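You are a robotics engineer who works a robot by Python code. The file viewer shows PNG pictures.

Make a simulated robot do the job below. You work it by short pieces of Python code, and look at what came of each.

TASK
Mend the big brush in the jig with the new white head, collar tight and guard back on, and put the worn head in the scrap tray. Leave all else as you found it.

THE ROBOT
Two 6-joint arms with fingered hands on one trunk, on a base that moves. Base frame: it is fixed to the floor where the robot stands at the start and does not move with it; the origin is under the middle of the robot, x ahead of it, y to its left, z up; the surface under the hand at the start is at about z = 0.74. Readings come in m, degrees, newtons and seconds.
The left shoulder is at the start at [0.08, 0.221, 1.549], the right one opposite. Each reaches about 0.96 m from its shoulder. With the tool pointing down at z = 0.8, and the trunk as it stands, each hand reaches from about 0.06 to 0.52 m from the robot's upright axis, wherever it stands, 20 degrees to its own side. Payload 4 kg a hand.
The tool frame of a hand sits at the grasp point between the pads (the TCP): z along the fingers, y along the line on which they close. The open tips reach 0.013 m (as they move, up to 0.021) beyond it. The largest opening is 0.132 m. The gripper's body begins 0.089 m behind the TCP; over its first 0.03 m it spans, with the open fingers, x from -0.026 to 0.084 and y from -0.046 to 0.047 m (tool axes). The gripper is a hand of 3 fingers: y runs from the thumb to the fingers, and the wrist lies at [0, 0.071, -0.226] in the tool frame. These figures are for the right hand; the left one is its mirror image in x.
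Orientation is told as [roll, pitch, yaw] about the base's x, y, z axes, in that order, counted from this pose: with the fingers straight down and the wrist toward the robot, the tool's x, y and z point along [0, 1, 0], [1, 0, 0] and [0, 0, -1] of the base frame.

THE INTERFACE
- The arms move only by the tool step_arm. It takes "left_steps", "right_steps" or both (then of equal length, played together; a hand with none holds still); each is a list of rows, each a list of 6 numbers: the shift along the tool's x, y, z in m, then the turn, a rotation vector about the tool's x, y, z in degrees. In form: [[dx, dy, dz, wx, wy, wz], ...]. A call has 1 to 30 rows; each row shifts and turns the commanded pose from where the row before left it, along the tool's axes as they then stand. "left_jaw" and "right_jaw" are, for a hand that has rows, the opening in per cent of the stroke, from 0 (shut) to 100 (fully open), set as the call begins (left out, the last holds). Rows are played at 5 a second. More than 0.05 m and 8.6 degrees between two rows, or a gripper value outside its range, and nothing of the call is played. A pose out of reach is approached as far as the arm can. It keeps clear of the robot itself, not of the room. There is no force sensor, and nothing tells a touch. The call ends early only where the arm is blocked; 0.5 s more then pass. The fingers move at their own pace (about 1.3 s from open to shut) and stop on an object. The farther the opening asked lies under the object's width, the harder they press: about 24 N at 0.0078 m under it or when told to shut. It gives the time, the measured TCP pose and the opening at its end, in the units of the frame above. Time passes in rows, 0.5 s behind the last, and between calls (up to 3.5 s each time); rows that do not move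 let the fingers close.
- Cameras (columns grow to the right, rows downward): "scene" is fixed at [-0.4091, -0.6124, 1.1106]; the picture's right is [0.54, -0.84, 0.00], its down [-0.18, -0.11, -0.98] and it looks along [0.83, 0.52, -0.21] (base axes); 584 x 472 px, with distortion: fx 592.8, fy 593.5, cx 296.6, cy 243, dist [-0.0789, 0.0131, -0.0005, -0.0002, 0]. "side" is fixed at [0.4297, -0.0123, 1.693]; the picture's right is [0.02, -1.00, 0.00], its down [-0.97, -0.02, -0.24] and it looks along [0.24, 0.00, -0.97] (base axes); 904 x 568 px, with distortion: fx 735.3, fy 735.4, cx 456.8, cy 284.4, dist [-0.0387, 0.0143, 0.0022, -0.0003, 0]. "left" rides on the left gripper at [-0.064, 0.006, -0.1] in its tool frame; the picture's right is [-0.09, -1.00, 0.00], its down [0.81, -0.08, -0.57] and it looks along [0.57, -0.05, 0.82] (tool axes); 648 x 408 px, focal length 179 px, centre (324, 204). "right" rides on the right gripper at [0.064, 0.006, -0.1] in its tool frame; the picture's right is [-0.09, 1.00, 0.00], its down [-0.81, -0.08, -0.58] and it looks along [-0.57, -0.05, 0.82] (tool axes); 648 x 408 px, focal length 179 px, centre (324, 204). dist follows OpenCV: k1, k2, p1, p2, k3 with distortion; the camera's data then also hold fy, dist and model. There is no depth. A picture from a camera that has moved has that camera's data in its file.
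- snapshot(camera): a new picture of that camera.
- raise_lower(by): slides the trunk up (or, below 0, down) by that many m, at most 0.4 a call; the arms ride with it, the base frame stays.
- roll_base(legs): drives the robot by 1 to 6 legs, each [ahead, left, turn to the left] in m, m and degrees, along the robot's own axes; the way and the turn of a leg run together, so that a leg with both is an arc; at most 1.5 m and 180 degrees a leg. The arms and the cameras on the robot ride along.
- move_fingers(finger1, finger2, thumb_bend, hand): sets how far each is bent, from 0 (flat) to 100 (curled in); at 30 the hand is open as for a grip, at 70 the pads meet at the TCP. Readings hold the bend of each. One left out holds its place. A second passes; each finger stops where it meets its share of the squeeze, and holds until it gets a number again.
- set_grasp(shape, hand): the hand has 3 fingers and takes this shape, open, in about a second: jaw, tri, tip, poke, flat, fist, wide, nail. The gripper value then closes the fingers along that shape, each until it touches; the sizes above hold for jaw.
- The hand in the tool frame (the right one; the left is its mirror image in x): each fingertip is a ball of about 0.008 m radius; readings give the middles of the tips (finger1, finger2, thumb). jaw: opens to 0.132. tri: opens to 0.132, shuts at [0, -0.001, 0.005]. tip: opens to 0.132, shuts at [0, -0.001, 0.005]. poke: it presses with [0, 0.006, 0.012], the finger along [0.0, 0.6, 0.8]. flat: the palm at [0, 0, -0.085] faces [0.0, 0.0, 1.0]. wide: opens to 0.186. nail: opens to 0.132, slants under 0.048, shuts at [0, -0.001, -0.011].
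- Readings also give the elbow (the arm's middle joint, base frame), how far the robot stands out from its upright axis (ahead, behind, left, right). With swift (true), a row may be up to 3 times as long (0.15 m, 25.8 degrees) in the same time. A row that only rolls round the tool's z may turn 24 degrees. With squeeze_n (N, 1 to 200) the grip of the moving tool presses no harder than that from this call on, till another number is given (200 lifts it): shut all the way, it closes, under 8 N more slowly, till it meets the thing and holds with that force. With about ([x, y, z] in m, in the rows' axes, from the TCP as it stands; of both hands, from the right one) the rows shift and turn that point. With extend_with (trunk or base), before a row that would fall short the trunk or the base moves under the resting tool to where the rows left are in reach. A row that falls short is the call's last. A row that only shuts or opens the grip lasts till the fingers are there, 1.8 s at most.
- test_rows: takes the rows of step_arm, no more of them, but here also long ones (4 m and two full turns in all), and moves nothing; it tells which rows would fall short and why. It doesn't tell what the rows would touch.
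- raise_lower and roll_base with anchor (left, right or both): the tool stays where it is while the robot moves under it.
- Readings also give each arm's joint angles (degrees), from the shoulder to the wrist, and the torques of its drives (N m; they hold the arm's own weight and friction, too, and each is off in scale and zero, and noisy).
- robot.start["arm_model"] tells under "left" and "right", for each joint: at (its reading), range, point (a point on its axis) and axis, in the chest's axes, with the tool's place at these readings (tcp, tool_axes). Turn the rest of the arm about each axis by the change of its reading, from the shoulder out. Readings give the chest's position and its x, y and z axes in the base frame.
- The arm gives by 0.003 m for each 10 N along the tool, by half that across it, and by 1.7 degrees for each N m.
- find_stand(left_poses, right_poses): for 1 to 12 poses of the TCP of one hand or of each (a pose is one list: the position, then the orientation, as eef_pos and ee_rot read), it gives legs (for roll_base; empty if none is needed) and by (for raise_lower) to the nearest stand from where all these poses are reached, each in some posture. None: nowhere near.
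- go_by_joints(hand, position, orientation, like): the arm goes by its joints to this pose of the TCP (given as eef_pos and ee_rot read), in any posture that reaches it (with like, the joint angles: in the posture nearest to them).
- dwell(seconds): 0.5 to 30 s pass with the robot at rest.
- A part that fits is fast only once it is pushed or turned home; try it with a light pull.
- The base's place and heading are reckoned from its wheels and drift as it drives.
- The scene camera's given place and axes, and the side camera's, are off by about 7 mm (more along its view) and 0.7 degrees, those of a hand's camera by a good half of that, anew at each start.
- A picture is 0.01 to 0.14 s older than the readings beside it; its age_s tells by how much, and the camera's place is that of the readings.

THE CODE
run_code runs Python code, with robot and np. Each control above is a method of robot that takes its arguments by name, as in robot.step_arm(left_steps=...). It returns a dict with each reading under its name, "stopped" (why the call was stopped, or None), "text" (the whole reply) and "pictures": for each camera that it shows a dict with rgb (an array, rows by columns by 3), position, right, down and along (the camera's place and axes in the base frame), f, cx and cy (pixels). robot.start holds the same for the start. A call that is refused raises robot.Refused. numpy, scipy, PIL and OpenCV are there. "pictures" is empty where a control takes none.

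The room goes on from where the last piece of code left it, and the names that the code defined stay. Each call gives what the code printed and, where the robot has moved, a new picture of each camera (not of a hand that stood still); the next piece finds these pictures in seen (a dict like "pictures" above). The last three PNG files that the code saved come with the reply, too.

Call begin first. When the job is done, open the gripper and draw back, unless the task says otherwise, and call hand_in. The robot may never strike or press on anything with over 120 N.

Request:
begin()

```text
The code runs in /workdir/runs/start0.
time: 0.0
left_eef_pos: [0.4534, 0.3499, 0.8467]
left_ee_rot: [0.0, 0.0, 0.1]
left_grip_width: 0.1319
left_shape: jaw
left_bend: [30.0, 30.0, 30.0]
left_fingertips: [[-0.0125, 0.074, 0.0044], [0.012, 0.0741, 0.0049], [0.0, -0.075, 0.0043]]
left_joint angles: [16.3, 16.0, 0.0, 58.8, -11.3, -113.2, -17.1]
left_joint torques: [0.8, 15.9, 0.91, 6.8, -0.17, -0.43, -0.11]
left_elbow: [0.2147, 0.258, 1.1986]
right_eef_pos: [0.5496, -0.139, 0.8955]
right_ee_rot: [0.0, 0.0, 0.1]
right_grip_width: 0.1319
right_shape: jaw
right_bend: [30.0, 30.0, 30.0]
right_fingertips: [[0.0124, 0.0745, 0.0043], [-0.0117, 0.0741, 0.0046], [-0.0006, -0.0753, 0.0036]]
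right_joint angles: [-8.6, 30.2, 0.0, 45.5, 6.1, -115.2, 9.2]
right_joint torques: [-0.73, 13.49, -0.66, 5.23, -0.03, -0.44, -0.09]
right_elbow: [0.2976, -0.1883, 1.2451]
trunk travel left (down, up): [-0.802, 0.038]
robot x, y, heading: [0.0011, -0.0025, 0.2]
stands out: [0.68, 0.29, 0.399, 0.302]
chest position: [0.0047, 0.0008, 1.5489]
chest axes: [[1.0, 0.0, -0.0028], [0.0, 1.0, -0.0005], [0.0028, 0.0005, 1.0]]
at 0 s; pictures: scene, right, left, side
```

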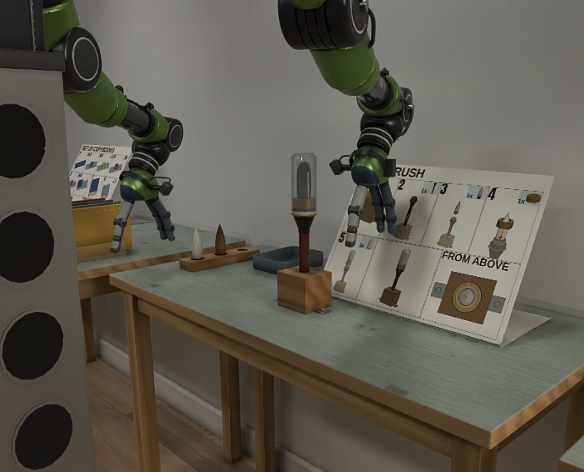

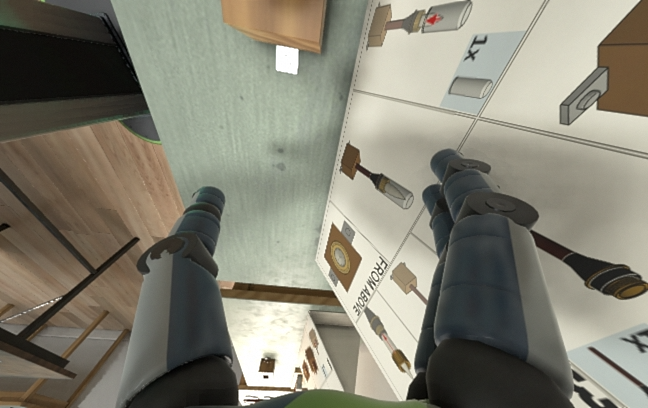

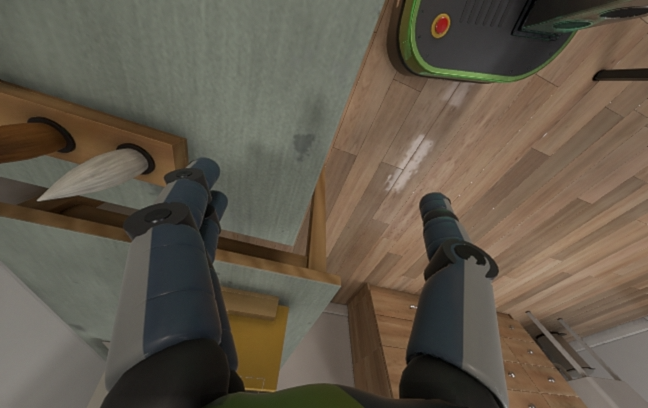

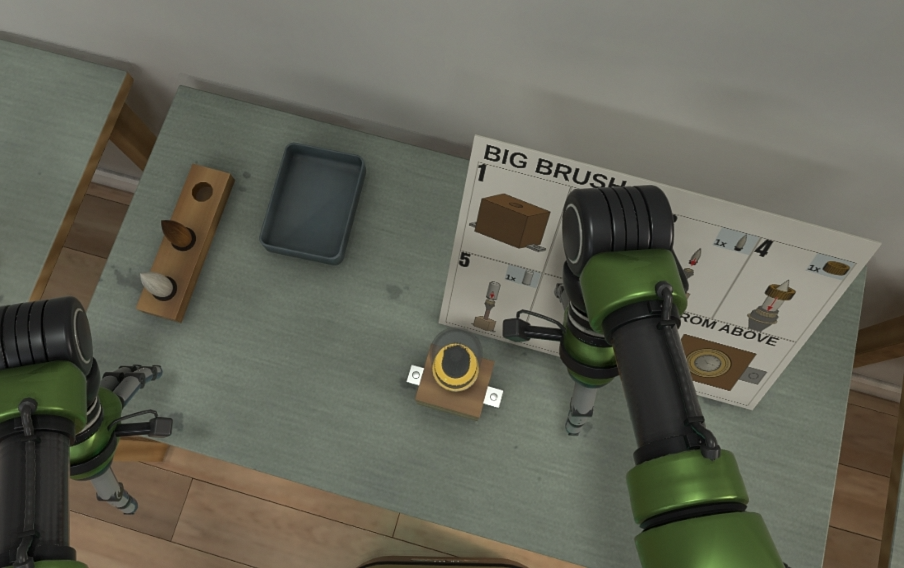

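```python
from PIL import Image
import cv2, json
def crop(p, box, s, name):
    im=Image.fromarray(p['rgb']).crop(box)
    im=im.resize((int(im.width*s),int(im.height*s)),Image.LANCZOS)
    im.save(name)
P=robot.start['pictures']
print(P.keys())
for k,v in P.items():
    print(k,{a:b for a,b in v.items() if a!='rgb'})
print({k:v for k,v in robot.start.items() if k not in('pictures','text')})
crop(P['scene'],(260,130,560,360),4,'a.png')
crop(P['side'],(400,120,900,440),2.5,'b.png')
crop(P['side'],(110,120,400,340),4,'c.png')
```

```text
dict_keys(['scene', 'right', 'left', 'side'])
scene {'position': array([-0.4091, -0.6124,  1.1106]), 'right': array([ 0.5361, -0.8441,  0.    ]), 'down': array([-0.1752, -0.1113, -0.9782]), 'along': array([ 0.8258,  0.5244, -0.2076]), 'f': 592.8, 'cx': 296.6, 'cy': 243.0, 'fy': 593.5, 'dist': array([-0.0789,  0.0131, -0.0005, -0.0002,  0.    ]), 'model': 'radial', 'age_s': 0.046}
right {'position': array([ 0.5566, -0.0756,  0.9952]), 'right': array([ 9.958e-01, -9.120e-02,  7.000e-04]), 'down': array([-0.075 , -0.8145,  0.5752]), 'along': array([-0.0519, -0.5729, -0.818 ]), 'f': 178.8, 'cx': 324.0, 'cy': 204.0, 'age_s': 0.049}
left {'position': array([0.4593, 0.2854, 0.9464]), 'right': array([-0.9959, -0.0908,  0.0012]), 'down': array([-0.0737,  0.8147,  0.5752]), 'along': array([-0.0532,  0.5728, -0.818 ]), 'f': 178.8, 'cx': 324.0, 'cy': 204.0, 'age_s': 0.052}
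side {'position': array([ 0.4297, -0.0123,  1.693 ]), 'right': array([ 0.0176, -0.9998,  0.    ]), 'down': array([-0.9699, -0.0171, -0.2431]), 'along': array([ 0.243 ,  0.0043, -0.97  ]), 'f': 735.3, 'cx': 456.8, 'cy': 284.4, 'fy': 735.4, 'dist': array([-0.0387,  0.0143,  0.0022, -0.0003,  0.    ]), 'model': 'radial', 'age_s': 0.045}
{'stopped': None, 'time': 0.0, 'left_eef_pos': [0.4534, 0.3499, 0.8467], 'left_ee_rot': [0.0, 0.0, 0.1], 'left_grip_width': 0.1319, 'left_shape': 'jaw', 'left_bend': [30.0, 30.0, 30.0], 'left_fingertips': [[-0.0125, 0.074, 0.0044], [0.012, 0.0741, 0.0049], [0.0, -0.075, 0.0043]], 'left_joint angles': [16.3, 16.0, 0.0, 58.8, -11.3, -113.2, -17.1], 'left_joint torques': [0.8, 15.9, 0.91, 6.8, -0.17, -0.43, -0.11], 'left_elbow': [0.2147, 0.258, 1.1986], 'right_eef_pos': [0.5496, -0.139, 0.8955], 'right_ee_rot': [0.0, 0.0, 0.1], 'right_grip_width': 0.1319, 'right_shape': 'jaw', 'right_bend': [30.0, 30.0, 30.0], 'right_fingertips': [[0.0124, 0.0745, 0.0043], [-0.0117, 0.0741, 0.0046], [-0.0006, -0.0753, 0.0036]], 'right_joint angles': [-8.6, 30.2, 0.0, 45.5, 6.1, -115.2, 9.2], 'right_joint torques': [-0.73, 13.49, -0.66, 5.23, -0.03, -0.44, -0.09], 'right_elbow': [0.2976, -0.1883, 1.2451], 'trunk travel left (down, up)': [-0.802, 0.038], 'robot x, y, heading': [0.0011, -0.0025, 0.2], 'stands out': [0.68, 0.29, 0.399, 0.302], 'chest position': [0.0047, 0.0008, 1.5489], 'chest axes': [[1.0, 0.0, -0.0028], [0.0, 1.0, -0.0005], [0.0028, 0.0005, 1.0]], 'arm_model': {'left': {'at': [16.27, 15.98, 0.0, 58.85, -11.27, -113.16, -17.12], 'range': [[-107.0, 107.0], [-66.0, 124.0], [0.0, 0.0], [2.0, 147.0], [-164.0, 164.0], [-115.0, 115.0], [-172.0, 172.0]], 'point': [[0.0754, 0.2199, 0.1041], [0.0756, 0.22, 0.0005], [0.1057, 0.2287, -0.1076], [0.2108, 0.2593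, -0.3492], [0.3028, 0.2862, -0.4142], [0.5185, 0.3491, -0.4744], [0.4737, 0.3491, -0.5282]], 'axis': [[-0.0028, -0.0005, 1.0], [0.2802, -0.96, 0.0003], [0.0, 0.0, 0.0], [0.2802, -0.96, 0.0003], [-0.9272, -0.2705, 0.259], [0.2262, -0.9557, -0.1885], [0.6391, -0.0004, 0.7691]], 'slides': [False, False, False, False, False, False, False], 'tcp': [0.4488, 0.3492, -0.7003], 'tool_axes': [[0.0002, 1.0, 0.0004], [1.0, -0.0002, 0.0048], [0.0048, 0.0004, -1.0]]}, 'right': {'at': [-8.62, 30.18, 0.0, 45.54, 6.1, -115.17, 9.24], 'range': [[-107.0, 107.0], [-66.0, 124.0], [0.0, 0.0], [2.0, 147.0], [-164.0, 164.0], [-115.0, 115.0], [-172.0, 172.0]], 'point': [[0.0754, -0.2217, 0.1038], [0.0756, -0.2217, 0.0002], [0.1318, -0.2131, -0.0969], [0.2953, -0.1883, -0.3042], [0.3911, -0.1738, -0.3677], [0.6141, -0.14, -0.4244], [0.5693, -0.1399, -0.4783]], 'axis': [[0.0028, 0.0005, -1.0], [0.1499, -0.9887, -0.0001], [0.0, 0.0, 0.0], [0.1499, -0.9887, -0.0001], [0.9588, 0.1454, -0.2439], [0.1234, -0.987, -0.1032], [-0.6393, 0.0005, -0.7689]], 'slides': [False, False, False, False, False, False, False], 'tcp': [0.5444, -0.1398, -0.6504], 'tool_axes': [[0.0001, 1.0, 0.0005], [1.0, -0.0001, 0.0045], [0.0045, 0.0005, -1.0]]}}}
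at 0 s; pictures: a.png, b.png, c.png
```

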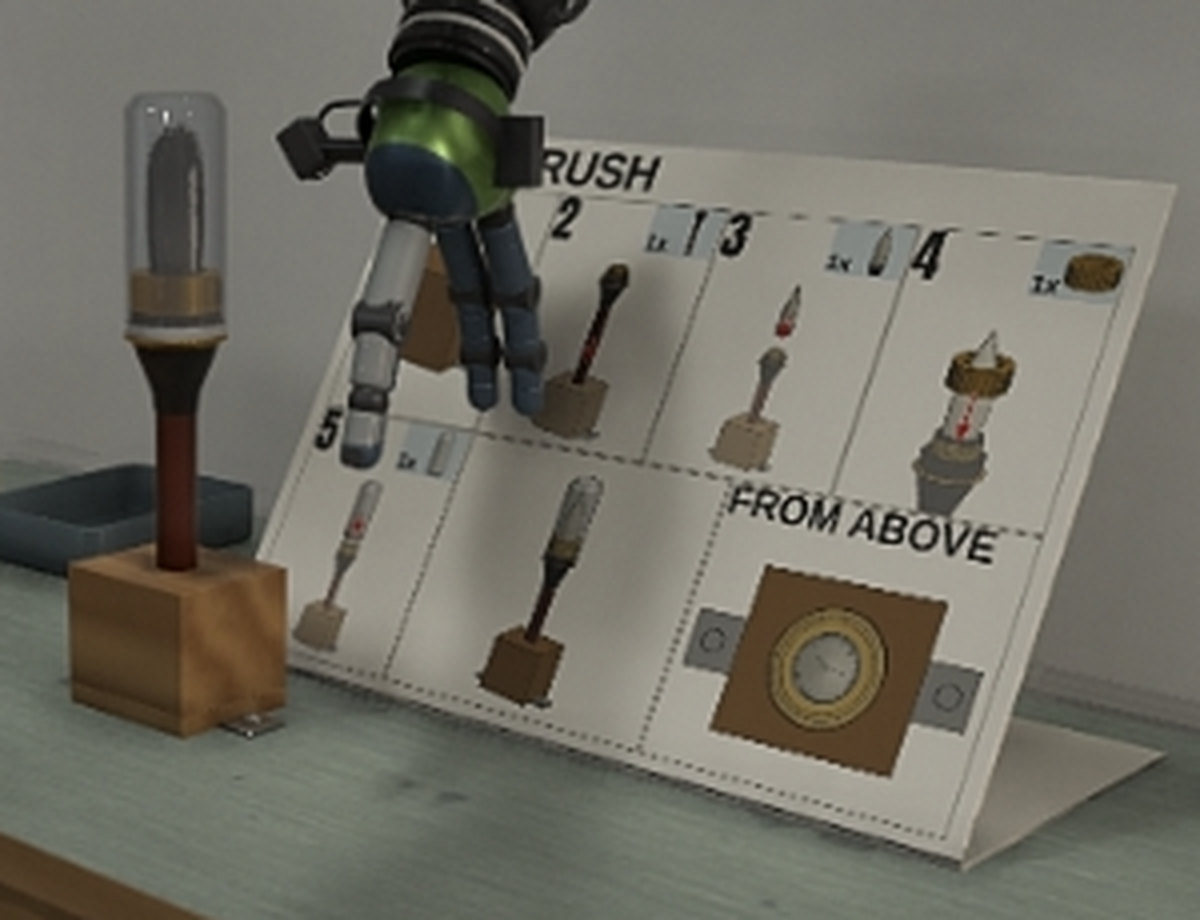

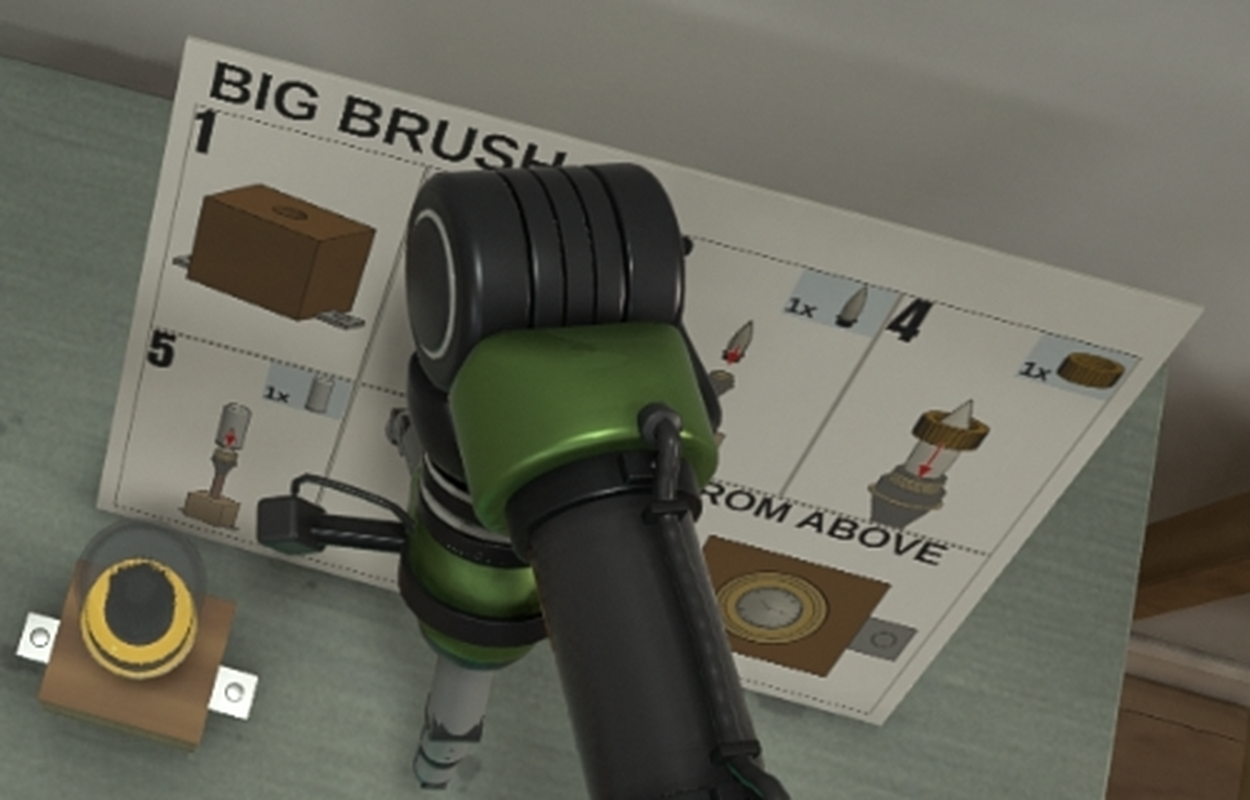

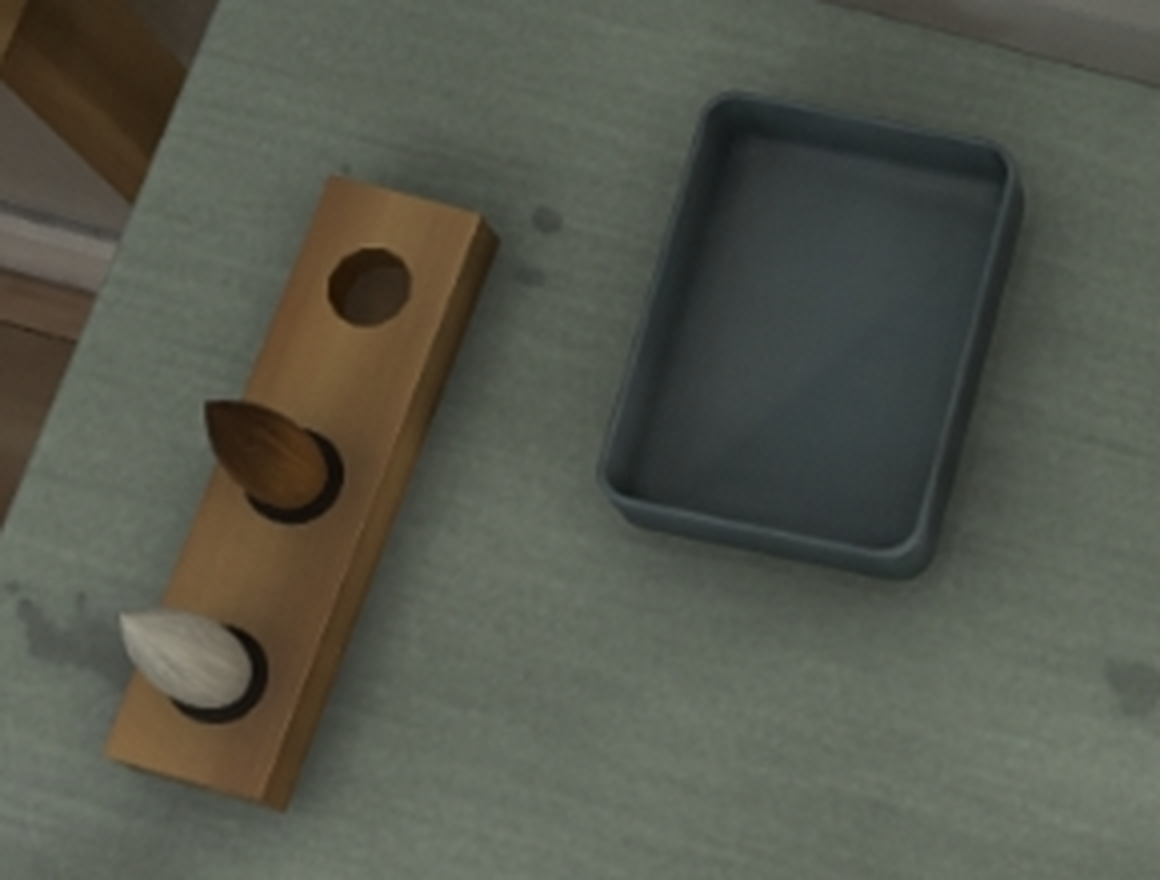

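```python
from scipy.spatial.transform import Rotation as Rot
def ray(p,u,v):
    fy=p.get('fy',p['f'])
    K=np.array([[p['f'],0,p['cx']],[0,fy,p['cy']],[0,0,1.]])
    d=np.array(p.get('dist',np.zeros(5)),float)
    x,y=cv2.undistortPoints(np.array([[[u,v]]],float),K,d)[0,0]
    r=x*np.array(p['right'])+y*np.array(p['down'])+np.array(p['along'])
    return np.array(p['position'],float), r/np.linalg.norm(r)
def proj(p,X):
    X=np.atleast_2d(X)-np.array(p['position'])
    c=np.stack([X@np.array(p['right']),X@np.array(p['down']),X@np.array(p['along'])],1)
    fy=p.get('fy',p['f'])
    K=np.array([[p['f'],0,p['cx']],[0,fy,p['cy']],[0,0,1.]])
    d=np.array(p.get('dist',np.zeros(5)),float)
    uv,_=cv2.projectPoints(c.astype(float),np.zeros(3),np.zeros(3),K,d)
    return uv[:,0]
def onz(p,u,v,z):
    o,r=ray(p,u,v); return o+r*(z-o[2])/r[2]
def tri(*obs):
    A=np.zeros((3,3));b=np.zeros(3);rs=[]
    for p,u,v in obs:
        o,r=ray(p,u,v);M=np.eye(3)-np.outer(r,r);A+=M;b+=M@o;rs.append((o,M))
    X=np.linalg.solve(A,b)
    return X,[round(float(np.linalg.norm(M@(X-o))),4) for o,M in rs]
np.set_printoptions(precision=4,suppress=True)
S,T=P['scene'],P['side']
print('guard top',tri((S,304,153),(T,457,351)))
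print('white tip',tri((S,196,228),(T,140.5,274)))
print('brown tip',tri((S,220,222),(T,161.5,220.5)))
print('jig top corner near',tri((S,305.5,279),(T,479,414)))
print('jig screw',tri((S,323,310.5),(T,493.5,397)))
print('table corner', tri((S,109,276),(T,60,423)))
for n,(u,v) in dict(tray=(314,203),t1=(290,144),t2=(365,157),t3=(340,262),t4=(261,241),screwL=(416,375),screwR=(493.5,397),board1=(440,324),board2=(752,408),tabBL=(181,86),tabF=(170,445),tabF2=(620,568),tabR=(830,540)).items():
    print(n,onz(T,u,v,0.74))
print('board top',tri((S,553.5,176),(T,881,242.5)))
crop(S,(270,140,340,240),10,'a.png')
crop(S,(170,205,300,285),8,'b.png')
crop(T,(400,320,510,430),8,'c.png')
```

```text
guard top (array([ 0.5359, -0.0182,  1.0446]), [0.0089, 0.0089])
white tip (array([0.653, 0.363, 0.848]), [0.0086, 0.0086])
brown tip (array([0.7187, 0.3423, 0.8547]), [0.0092, 0.0092])
jig top corner near (array([ 0.4977, -0.0452,  0.8143]), [0.0093, 0.0093])
jig screw (array([ 0.5248, -0.0666,  0.7485]), [0.0106, 0.0106])
table corner (array([0.4814, 0.4879, 0.7486]), [0.0087, 0.0087])
tray [0.7807 0.1906 0.74  ]
t1 [0.8684 0.2305 0.74  ]
t2 [0.8502 0.1237 0.74  ]
t3 [0.6968 0.1499 0.74  ]
t4 [0.7248 0.2593 0.74  ]
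screwL [0.5465 0.0427 0.74  ]
screwR [ 0.5199 -0.0579  0.74  ]
board1 [0.6143 0.0131 0.74  ]
board2 [ 0.5112 -0.3918  0.74  ]
tabBL [0.9578 0.396  0.74  ]
tabF [0.4515 0.3535 0.74  ]
tabF2 [ 0.3144 -0.2143  0.74  ]
tabR [ 0.3501 -0.4776  0.74  ]
board top (array([ 0.6554, -0.4396,  1.0099]), [0.0119, 0.0119])
at 0 s; pictures: a.png, b.png, c.png
```

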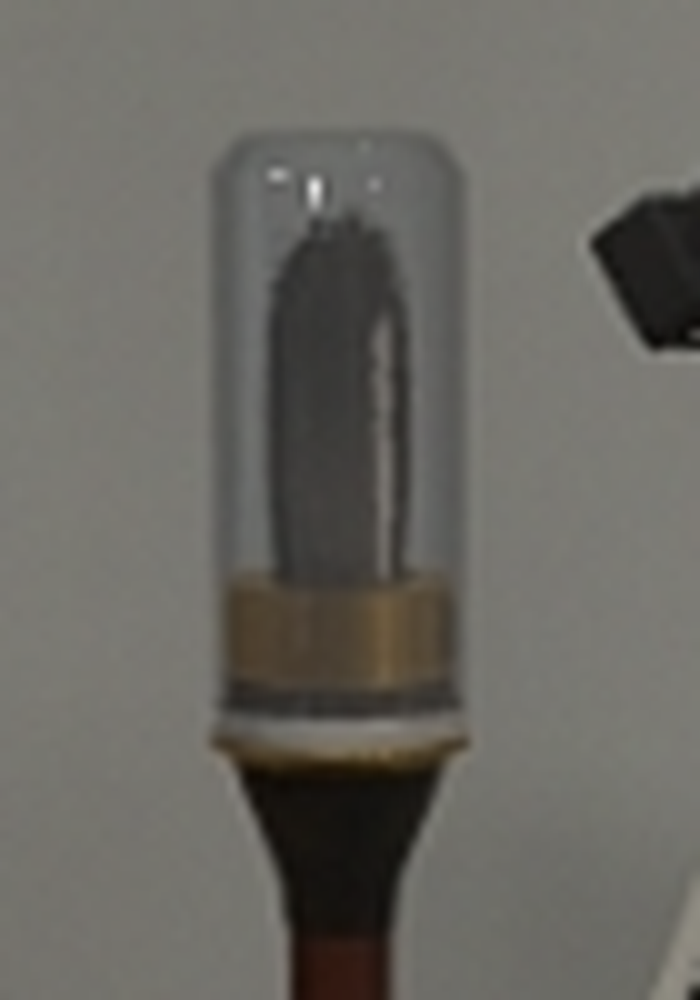

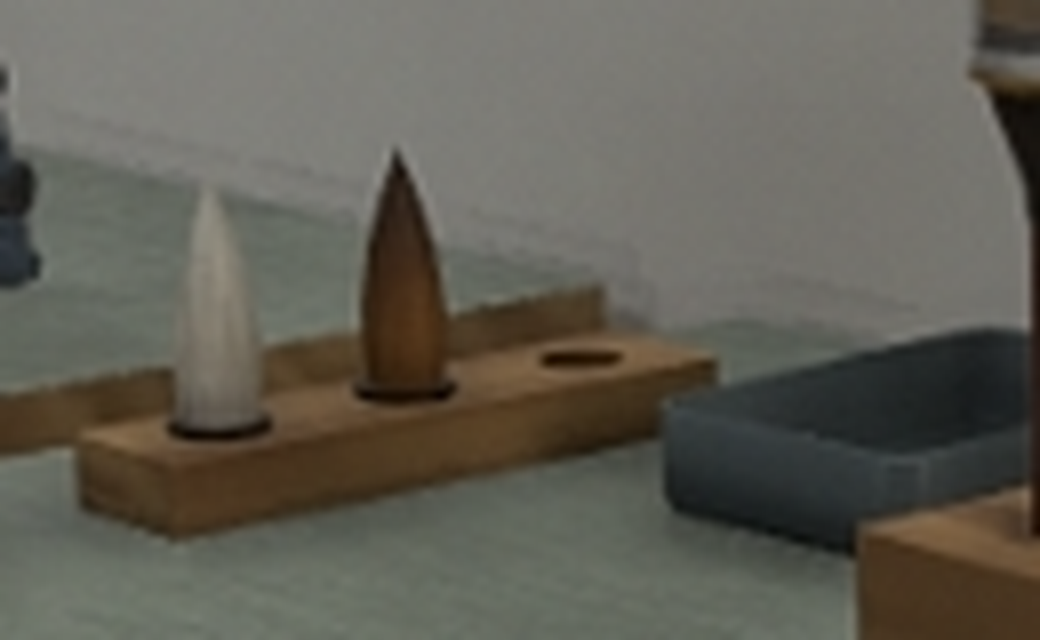

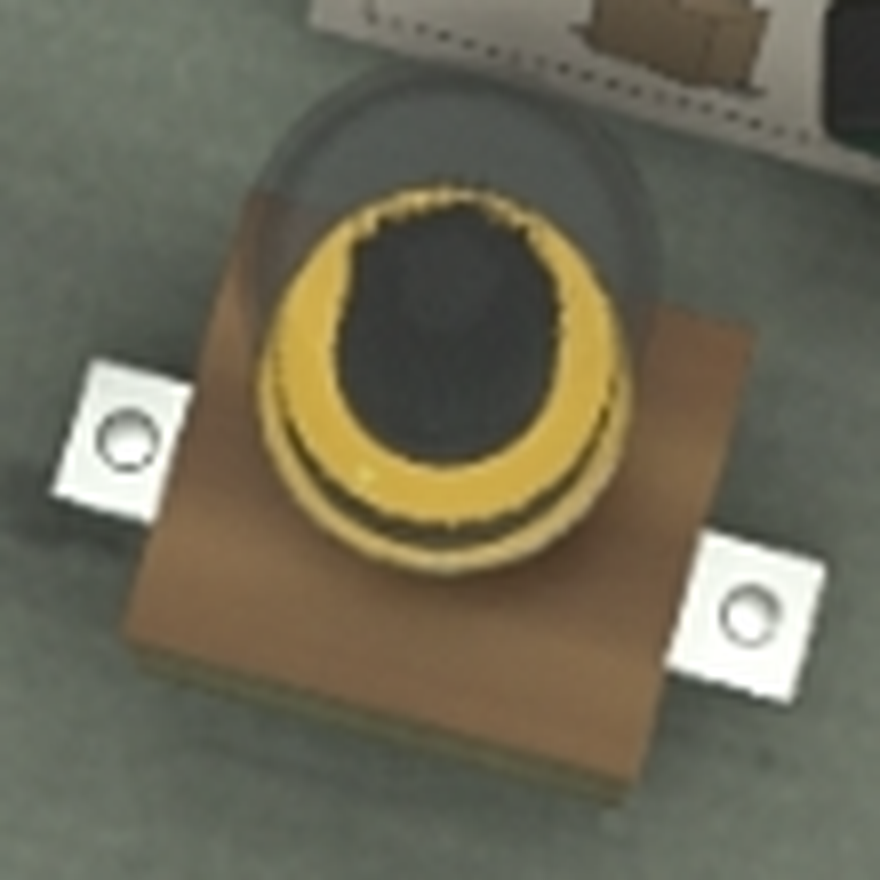

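```python
from scipy.optimize import least_squares
AM=robot.start['arm_model']
R0=np.array([[0,1,0],[1,0,0],[0,0,-1.]]).T
def Rof(rpy): return Rot.from_euler('xyz',rpy,degrees=True).as_matrix()@R0
def rpyof(R): return Rot.from_matrix(R@R0.T).as_euler('xyz',degrees=True)
def rotm(a,deg):
    a=np.array(a,float);a=a/np.linalg.norm(a);t=np.radians(deg)
    K=np.array([[0,-a[2],a[1]],[a[2],0,-a[0]],[-a[1],a[0],0]])
    return np.eye(3)+np.sin(t)*K+(1-np.cos(t))*K@K
def fk(h,q,pts=False):
    m=AM[h];R=np.eye(3);t=np.zeros(3);PP=[]
    for i in range(7):
        p=np.array(m['point'][i]);PP.append(R@p+t)
        if i==2: continue
        Ri=rotm(m['axis'][i],q[i]-m['at'][i])
        t=R@(p-Ri@p)+t;R=R@Ri
    out=(R@np.array(m['tcp'])+t, R@np.array(m['tool_axes']).T)
    return out+(np.array(PP),) if pts else out
IDX=[0,1,3,4,5,6]
def ik(h,p,R,q0,chest=np.array([0.0047,0.0008,1.5489])):
    m=AM[h];rg=np.array(m['range'])[IDX]
    def f(x):
        q=np.zeros(7);q[IDX]=x
        a,b=fk(h,q)
        return np.r_[a+chest-p,0.2*Rot.from_matrix(b@R.T).as_rotvec()]
    x0=np.clip(np.array(q0,float)[IDX],rg[:,0]+.01,rg[:,1]-.01)
    s=least_squares(f,x0,bounds=(rg[:,0],rg[:,1]),max_nfev=60,x_scale=50)
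    q=np.zeros(7);q[IDX]=s.x
    return q,np.linalg.norm(s.fun)
for h in('right','left'):
  for bx in (0,0.1,0.18):
    for z in (0.96,1.08,1.15):
        out=[]
        q=AM[h]['at']
        for yaw in range(-180,181,30):
            best=None
            for q0 in (q,AM[h]['at']):
                qq,e=ik(h,np.array([0.535-bx,-0.01,z]),Rof([0,0,yaw]),q0,np.array([0.0047,0.0008,1.58]))
                if best is None or e<best[1]:best=(qq,e)
            q=best[0]
            out.append(f"{yaw}:{'ok' if best[1]<1e-3 else '--'}")
        print(h,bx,z,' '.join(out))
```

```text
right 0 0.96 -180:-- -150:ok -120:ok -90:ok -60:ok -30:ok 0:-- 30:-- 60:ok 90:ok 120:ok 150:ok 180:ok
right 0 1.08 -180:-- -150:-- -120:ok -90:ok -60:ok -30:-- 0:-- 30:-- 60:-- 90:-- 120:ok 150:ok 180:ok
right 0 1.15 -180:-- -150:-- -120:ok -90:ok -60:-- -30:-- 0:-- 30:-- 60:-- 90:-- 120:ok 150:ok 180:ok
right 0.1 0.96 -180:-- -150:-- -120:ok -90:ok -60:ok -30:ok 0:-- 30:-- 60:-- 90:ok 120:ok 150:ok 180:ok
right 0.1 1.08 -180:-- -150:-- -120:ok -90:ok -60:ok -30:-- 0:-- 30:-- 60:-- 90:-- 120:ok 150:ok 180:ok
right 0.1 1.15 -180:-- -150:-- -120:ok -90:ok -60:-- -30:-- 0:-- 30:-- 60:-- 90:-- 120:-- 150:ok 180:ok
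right 0.18 0.96 -180:-- -150:-- -120:ok -90:ok -60:ok -30:ok 0:-- 30:-- 60:-- 90:-- 120:ok 150:ok 180:ok
right 0.18 1.08 -180:-- -150:-- -120:ok -90:ok -60:ok -30:-- 0:-- 30:-- 60:-- 90:-- 120:-- 150:ok 180:ok
right 0.18 1.15 -180:-- -150:-- -120:ok -90:ok -60:-- -30:-- 0:-- 30:-- 60:-- 90:-- 120:-- 150:ok 180:ok
left 0 0.96 -180:ok -150:ok -120:ok -90:ok -60:ok -30:-- 0:ok 30:ok 60:ok 90:ok 120:ok 150:-- 180:ok
left 0 1.08 -180:ok -150:ok -120:ok -90:-- -60:-- -30:-- 0:-- 30:-- 60:ok 90:ok 120:ok 150:-- 180:ok
left 0 1.15 -180:ok -150:ok -120:ok -90:-- -60:-- -30:-- 0:-- 30:-- 60:-- 90:ok 120:ok 150:-- 180:ok
left 0.1 0.96 -180:ok -150:ok -120:ok -90:ok -60:-- -30:-- 0:-- 30:ok 60:ok 90:ok 120:ok 150:-- 180:ok
left 0.1 1.08 -180:ok -150:ok -120:ok -90:-- -60:-- -30:-- 0:-- 30:-- 60:ok 90:ok 120:ok 150:-- 180:ok
left 0.1 1.15 -180:ok -150:ok -120:-- -90:-- -60:-- -30:-- 0:-- 30:-- 60:-- 90:ok 120:ok 150:-- 180:ok
left 0.18 0.96 -180:ok -150:ok -120:ok -90:-- -60:-- -30:-- 0:-- 30:ok 60:ok 90:ok 120:ok 150:-- 180:ok
left 0.18 1.08 -180:ok -150:ok -120:-- -90:-- -60:-- -30:-- 0:-- 30:-- 60:ok 90:ok 120:ok 150:-- 180:ok
left 0.18 1.15 -180:ok -150:ok -120:-- -90:-- -60:-- -30:-- 0:-- 30:-- 60:-- 90:ok 120:ok 150:-- 180:ok
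at 0 s; pictures: none, as the robot has not moved
```

```python
rng=np.random.default_rng(0)
def sols(h,p,R,chest,n=14):
    rg=np.array(AM[h]['range']);out=[]
    for i in range(n):
        q0=rng.uniform(rg[:,0],rg[:,1]);q0[0]*=0.4;q0[1]=rng.uniform(0,60);q0[3]=rng.uniform(30,100)
        q,e=ik(h,p,R,q0,chest)
        if e<3e-4 and not any(np.abs(q-o).max()<3 for o in out): out.append(q)
    return out
ch=np.array([0.0047,0.0008,1.5489])
for h in ('right','left'):
  for z in (0.96,1.14):
    for yaw in range(-180,180,30):
        print(h,z,yaw,[np.round(q[IDX]).astype(int).tolist() for q in sols(h,np.array([0.535,-0.01,z]),Rof([0,0,yaw]),ch,8)])
```

```text
right 0.96 -180 [[-29, 8, 88, 159, 62, 33], [-29, 8, 88, -21, -62, -147]]
right 0.96 -150 []
right 0.96 -120 [[-20, 10, 87, -153, 66, -45], [-20, 10, 86, 27, -66, 135]]
right 0.96 -90 [[-17, 15, 80, -142, 83, -74], [-17, 15, 80, 38, -83, 106]]
right 0.96 -60 [[-17, 21, 71, 39, -100, 81], [-17, 21, 71, -141, 100, -99]]
right 0.96 -30 [[-19, 27, 62, 32, -114, 55], [-19, 27, 62, -148, 114, -125]]
right 0.96 0 []
right 0.96 30 []
right 0.96 60 []
right 0.96 90 [[-32, 25, 65, 145, 110, 116], [-32, 25, 65, -35, -110, -64]]
right 0.96 120 [[-33, 19, 74, 140, 94, 90], [-33, 19, 74, -40, -94, -90]]
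right 0.96 150 [[-32, 13, 83, -36, -77, -115], [-32, 13, 83, 144, 77, 65]]
right 1.14 -180 [[-29, 15, 110, 162, 89, 23], [-29, 15, 110, -18, -89, -157]]
right 1.14 -150 []
right 1.14 -120 [[-20, 16, 108, 25, -92, 148], [-20, 16, 108, -155, 92, -32]]
right 1.14 -90 [[-17, 21, 102, 39, -105, 124], [-17, 21, 102, -141, 105, -56]]
right 1.14 -60 []
right 1.14 -30 []
right 1.14 0 []
right 1.14 30 []
right 1.14 60 []
right 1.14 90 []
right 1.14 120 []
right 1.14 150 [[-32, 19, 105, -35, -100, -132], [-32, 19, 105, 145, 100, 48]]
left 0.96 -180 [[-31, 10, 86, -22, -62, -145], [-31, 10, 86, 158, 62, 36]]
left 0.96 -150 [[-34, 14, 80, -36, -77, -113], [-34, 14, 80, 144, 77, 67]]
left 0.96 -120 [[-35, 21, 71, 140, 95, 93], [-35, 21, 71, -40, -95, -87]]
left 0.96 -90 [[-34, 27, 61, -34, -110, -62]]
left 0.96 -60 []
left 0.96 -30 []
left 0.96 0 []
left 0.96 30 [[-21, 28, 59, 33, -112, 57], [-21, 28, 59, -147, 112, -123]]
left 0.96 60 [[-19, 22, 69, -140, 98, -98], [-19, 22, 69, 40, -98, 82]]
left 0.96 90 [[-19, 16, 78, -142, 81, -72], [-19, 16, 78, 38, -81, 108]]
left 0.96 120 [[-22, 11, 85, -154, 65, -42], [-22, 11, 85, 26, -65, 138]]
left 0.96 150 []
left 1.14 -180 [[-31, 17, 108, 161, 89, 25]]
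left 1.14 -150 [[-34, 20, 102, -36, -100, -130], [-34, 20, 102, 144, 100, 50]]
left 1.14 -120 []
left 1.14 -90 []
left 1.14 -60 []
left 1.14 -30 []
left 1.14 0 []
left 1.14 30 []
left 1.14 60 []
left 1.14 90 [[-19, 21, 101, 39, -103, 125], [-19, 21, 101, -141, 103, -55]]
left 1.14 120 [[-22, 17, 107, 23, -91, 150], [-22, 17, 107, -157, 91, -30]]
left 1.14 150 []
at 0 s; pictures: none, as the robot has not moved
```

```python
from scipy.spatial.transform import Slerp
ST={'r':robot.start}
CMD={h:(np.array(robot.start[h+'_eef_pos']),Rof(robot.start[h+'_ee_rot'])) for h in('left','right')}
LOG=[]
def meas(h,r=None):
    r=r or ST['r']; return np.array(r[h+'_eef_pos']),Rof(r[h+'_ee_rot'])
def mkrows(p0,Ra,wps,v=0.02,w=6.0):
    rows=[];p,R=p0.copy(),Ra.copy()
    for (p1,R1) in wps:
        p1=np.array(p1,float)
        rv=Rot.from_matrix(R.T@R1).as_rotvec()
        n=max(1,int(np.ceil(max(np.linalg.norm(p1-p)/v,np.degrees(np.linalg.norm(rv))/w)-1e-6)))
        dp=(p1-p)/n
        for i in range(n):
            rows.append(list(R.T@dp)+list(np.degrees(rv/n)))
            R=R@Rot.from_rotvec(rv/n).as_matrix()
        p=p1;R=R1
    return [[float(x) for x in r] for r in rows]
def applyrows(p,R,rows):
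    for r in rows:
        p=p+R@np.array(r[:3]);R=R@Rot.from_rotvec(np.radians(r[3:])).as_matrix()
    return p,R
def rep(h,r=None):
    r=r or ST['r']
    p,R=meas(h,r);pc,Rc=CMD[h]
    print(h,'t',r['time'],'pos',p,'rot',r[h+'_ee_rot'],'err mm',np.round((p-pc)*1000,1),'deg',np.round(np.degrees(Rot.from_matrix(R@Rc.T).as_rotvec()),1),'w',r[h+'_grip_width'],'stop',r['stopped'])
def det(h,r=None):
    r=r or ST['r']
    print('  q',r[h+'_joint angles'],'tq',r[h+'_joint torques'],'bend',r[h+'_bend'],'tips',r[h+'_fingertips'],'chest',r['chest position'])
def go(h,wps,v=0.02,w=6.0,jaw=None,test=True,quiet=False,**kw):
    wps=[(np.array(p,float),(Rof(R) if np.ndim(R)==1 else R)) for p,R in wps]
    rows=mkrows(*CMD[h],wps,v,w)
    for k in range(0,len(rows),30):
        ch=rows[k:k+30]
        a={h+'_steps':ch}
        if jaw is not None: a[h+'_jaw']=jaw
        r=robot.step_arm(**a,**kw);ST['r']=r
        CMD[h]=applyrows(*CMD[h],ch)
        if r['stopped']:
            print('STOPPED',r['text'][:600]);CMD[h]=meas(h);break
    if not quiet: rep(h)
    return r
def tst(h,wps):
    wps=[(np.array(p,float),(Rof(R) if np.ndim(R)==1 else R)) for p,R in wps]
    rows=mkrows(*CMD[h],wps,0.05,15)
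    r=robot.test_rows(**{h+'_steps':rows});print(r['text'][:700])
wp=[([0.48,-0.17,0.90],[0,0,-30]),([0.45,-0.19,0.95],[0,0,-70]),([0.45,-0.19,1.02],[0,0,-100])]
tst('right',wp)
```

```text
right hand would fall short: row 1, 2, 3, 4, 5, 6, 7, 8 (row 1: joint 5 at its end (1 is at the shoulder); short by 0.021 m and 7.0 degrees; another posture of the arm reaches the last pose; with extend_with the robot looks for a place from which the rows are in reach)
right fingertips at the last pose, as now bent (base frame): [[0.447, -0.265, 1.016], [0.424, -0.261, 1.016], [0.462, -0.116, 1.017]]
at 0 s; pictures: scene, side
```

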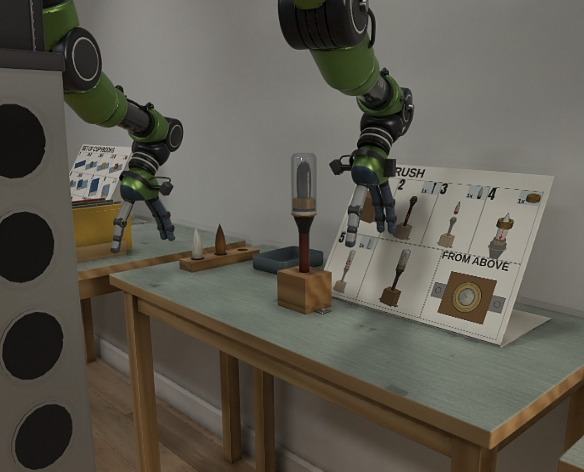

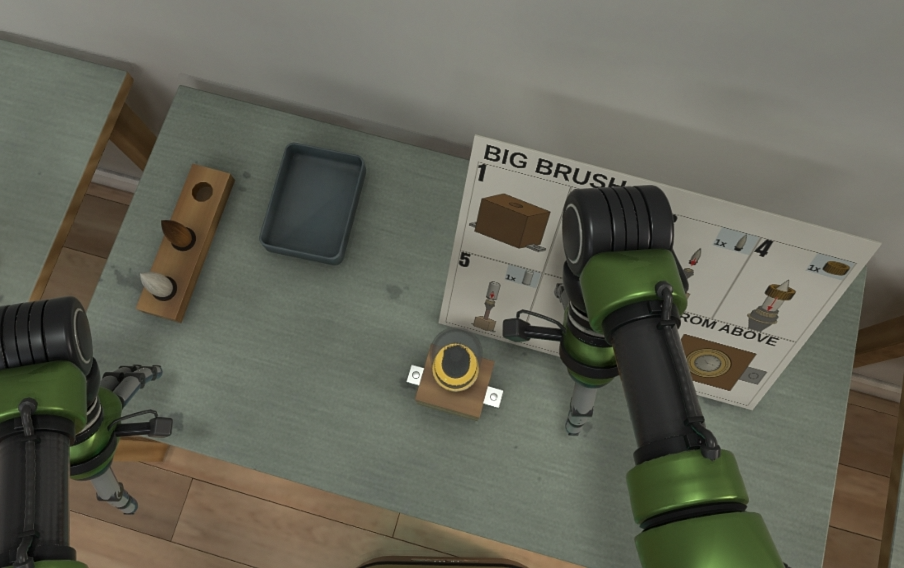

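```python
def chk(h,wps,v=0.04,w=12,show=True,q=None,start=None):
    wps=[(np.array(p,float),(Rof(R) if np.ndim(R)==1 else R)) for p,R in wps]
    p,R=start or CMD[h]
    rows=mkrows(p,R,wps,v,w)
    q=np.array(ST['r'][h+'_joint angles']) if q is None else q
    ch=np.array(ST['r']['chest position'])
    for r in rows:
        p,R=applyrows(p,R,[r])
        q,e=ik(h,p,R,q,ch)
        if show: print(np.round(p,3),np.round(rpyof(R)),np.round(q[IDX]),round(e*1000,1))
    return q
wp=[([0.50,-0.17,0.895],[0,-15,-5]),([0.45,-0.20,0.92],[0,-15,-40]),([0.45,-0.20,0.96],[0,0,-90]),([0.45,-0.20,1.02],[0,0,-110])]
chk('right',wp); tst('right',wp)
```

```text
[ 0.525 -0.155  0.895] [-0. -7. -2.] [  -8.   18.   65.    6. -115.   11.] 1.6
[ 0.5   -0.17   0.895] [ -0. -15.  -5.] [  -7.    8.   79.    5. -112.   13.] 0.0
[ 0.483 -0.18   0.903] [  0. -15. -17.] [  -5.    5.   84.   10. -113.   24.] 0.0
[ 0.467 -0.19   0.912] [ -0. -15. -28.] [  -4.    2.   89.   14. -113.   35.] 0.0
[ 0.45 -0.2   0.92] [  0. -15. -40.] [  -2.   -1.   94.   18. -112.   46.] 0.0
[ 0.45  -0.2    0.928] [  1. -12. -50.] [  -0.   -0.   95.   23. -111.   55.] 0.0
[ 0.45  -0.2    0.936] [  2.  -9. -60.] [   2.   -0.   96.   28. -110.   64.] 0.0
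[ 0.45  -0.2    0.944] [  2.  -6. -70.] [   4.   -0.   97.   33. -107.   73.] 0.0
[ 0.45  -0.2    0.952] [  1.  -3. -80.] [   6.   -1.   98.   37. -105.   81.] 0.0
[ 0.45 -0.2   0.96] [ -0.   0. -90.] [   8.   -2.  100.   40. -101.   89.] 0.0
[ 0.45 -0.2   0.99] [   0.    0. -100.] [  8.  -3. 106.  40. -99. 100.] 0.0
[ 0.45 -0.2   1.02] [   0.    0. -110.] [  8.  -4. 113.  39. -97. 111.] 0.0
right hand would fall short: row 1, 2, 3, 4 (row 1: joint 5 at its end (1 is at the shoulder); short by 0.025 m and 7.0 degrees; another posture of the arm reaches the last pose; with extend_with the robot looks for a place from which the rows are in reach)
right fingertips at the last pose, as now bent (base frame): [[0.434, -0.274, 1.016], [0.412, -0.266, 1.016], [0.474, -0.13, 1.017]]
at 0 s; pictures: scene, side
```

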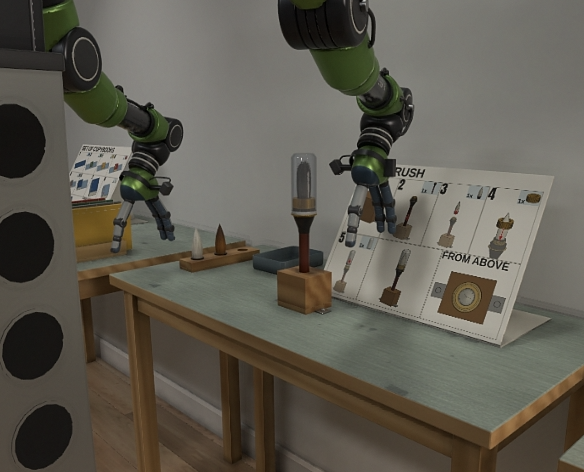

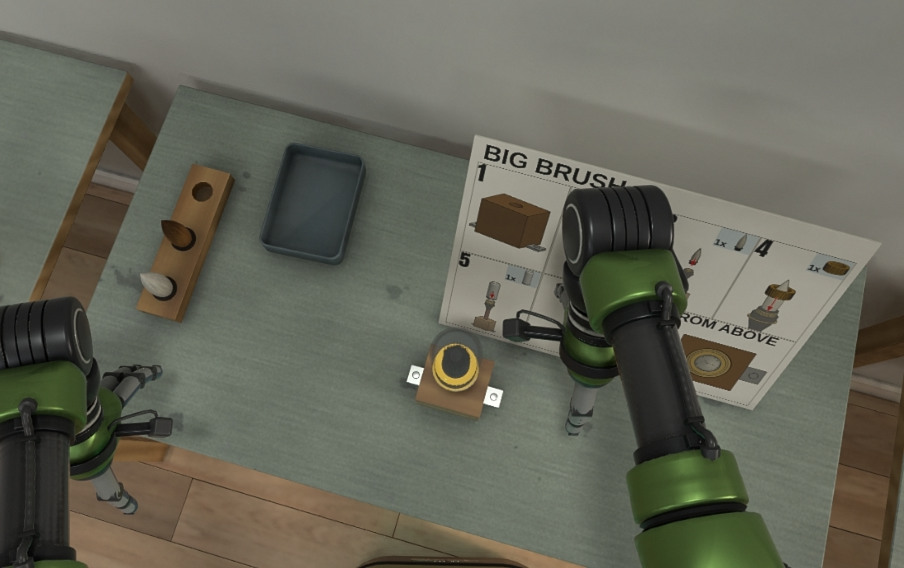

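```python
wp=[([0.53,-0.15,0.895],[0,-14,-2]),([0.50,-0.17,0.895],[0,-26,-8]),([0.45,-0.20,0.92],[0,-26,-45]),([0.45,-0.20,0.96],[0,-5,-90]),([0.45,-0.20,1.02],[0,0,-110])]
chk('right',wp)
rows=mkrows(*CMD['right'],[(np.array(p),Rof(R)) for p,R in wp],0.05,15)
r=robot.test_rows(right_steps=rows);print(r['text']); print({k:v for k,v in r.items() if k not in('pictures','text')}.keys())
```

```text
[ 0.54  -0.145  0.895] [-0. -7. -1.] [  -9.   22.   60.    6. -114.   10.] 0.0
[ 0.53  -0.15   0.895] [  0. -14.  -2.] [  -9.   14.   71.    5. -111.   11.] 0.0
[ 0.515 -0.16   0.895] [ -0. -20.  -5.] [  -8.    8.   80.    5. -107.   14.] 0.0
[ 0.5   -0.17   0.895] [  0. -26.  -8.] [  -8.    1.   87.    4. -102.   17.] 0.0
[ 0.488 -0.178  0.901] [ -0. -26. -17.] [  -8.   -1.   90.    6. -102.   26.] 0.0
[ 0.475 -0.185  0.908] [  0. -26. -27.] [  -8.   -2.   93.    8. -103.   36.] 0.0
[ 0.463 -0.193  0.914] [  0. -26. -36.] [  -8.   -4.   96.   10. -102.   45.] 0.0
[ 0.45 -0.2   0.92] [  0. -26. -45.] [  -8.   -5.   98.   11. -102.   54.] 0.0
[ 0.45  -0.2    0.928] [  1. -22. -54.] [  -5.   -4.   99.   17. -103.   62.] 0.0
[ 0.45  -0.2    0.936] [  2. -18. -64.] [  -3.   -3.   99.   22. -103.   69.] 0.0
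[ 0.45  -0.2    0.944] [  2. -13. -73.] [  -0.   -2.  100.   27. -103.   77.] 0.0
[ 0.45  -0.2    0.952] [  1.  -9. -81.] [   2.   -2.  100.   31. -102.   84.] 0.0
[ 0.45 -0.2   0.96] [  0.  -5. -90.] [   5.   -2.  101.   35. -100.   92.] 0.0
[ 0.45 -0.2   0.99] [   0.   -2. -100.] [  6.  -3. 107.  38. -99. 101.] 0.0
[ 0.45 -0.2   1.02] [   0.    0. -110.] [  8.  -4. 113.  39. -97. 111.] 0.0
every row is in reach
right fingertips at the last pose, as now bent (base frame): [[0.434, -0.274, 1.016], [0.412, -0.266, 1.016], [0.474, -0.13, 1.017]]
dict_keys(['stopped', 'every row is in reach', 'right fingertips at the last pose, as now bent (base frame)'])
at 0 s; pictures: scene, side
```

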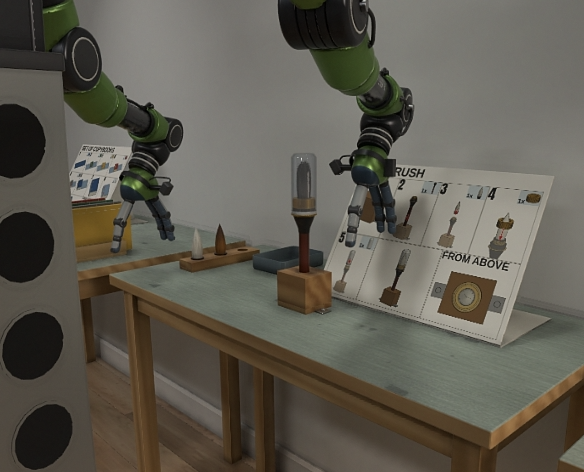

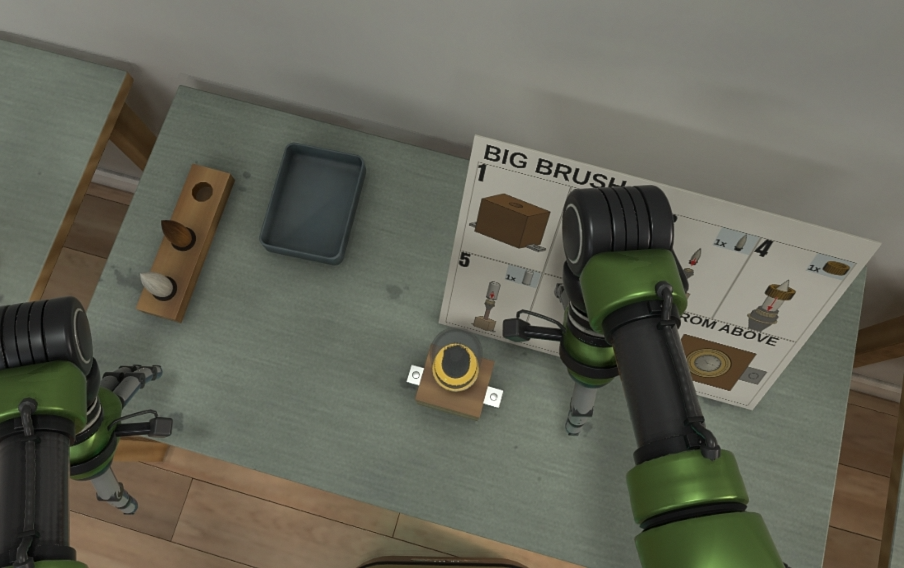

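```python
CAL=[]
r=go('right',wp,v=0.02,w=6); det('right')
CAL.append(r)
crop(r['pictures']['side'],(430,120,900,420),3,'a.png')
```

```text
right t 6.7 pos [ 0.4485 -0.2008  1.0197] rot [0.1, -0.2, -110.0] err mm [-1.5 -0.8 -0.3] deg [-0.2 -0.   0. ] w 0.1319 stop None
  q [7.5, -4.5, 0.0, 113.3, 39.0, -96.6, 111.4] tq [1.22, 5.94, -0.36, 6.02, 0.49, 0.01, -0.06] bend [30.0, 30.0, 30.0] tips [[0.0124, 0.0745, 0.0043], [-0.0117, 0.0741, 0.0046], [-0.0006, -0.0753, 0.0036]] chest [0.0023, -0.0001, 1.549]
Traceback (most recent call last):
  File "code8", line 5, in <module>
    crop(r['pictures']['side'],(430,120,900,420),3,'a.png')
         ~~~~~~~~~~~~~^^^^^^^^
KeyError: 'side'
at 7 s; pictures: scene, right, side
```

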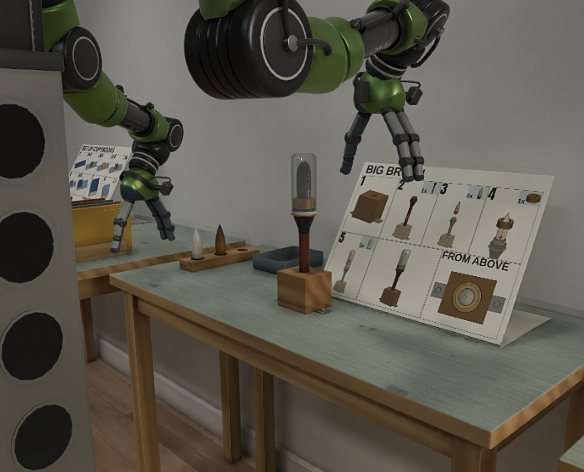

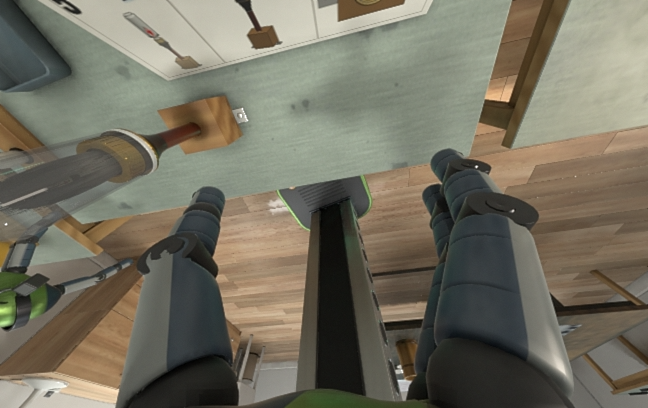

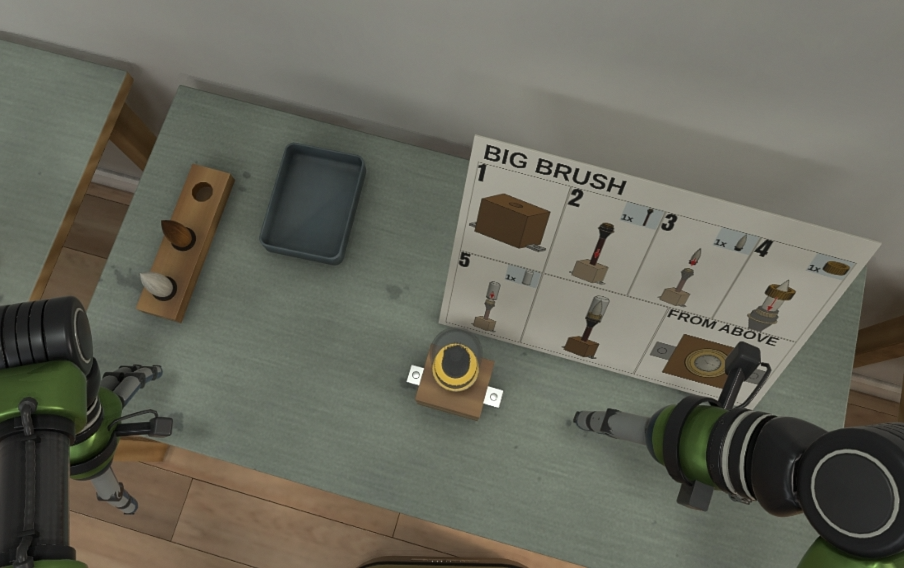

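```python
print(r['pictures'].keys(), seen.keys())
SN=[dict(seen)]
crop(seen['side'],(540,170,880,370),4,'a.png')
crop(seen['right'],(0,70,270,260),5,'b.png')
crop(seen['scene'],(380,170,560,340),6,'c.png')
```

```text
dict_keys([]) dict_keys(['scene', 'right', 'left', 'side'])
at 7 s; pictures: a.png, b.png, c.png
```

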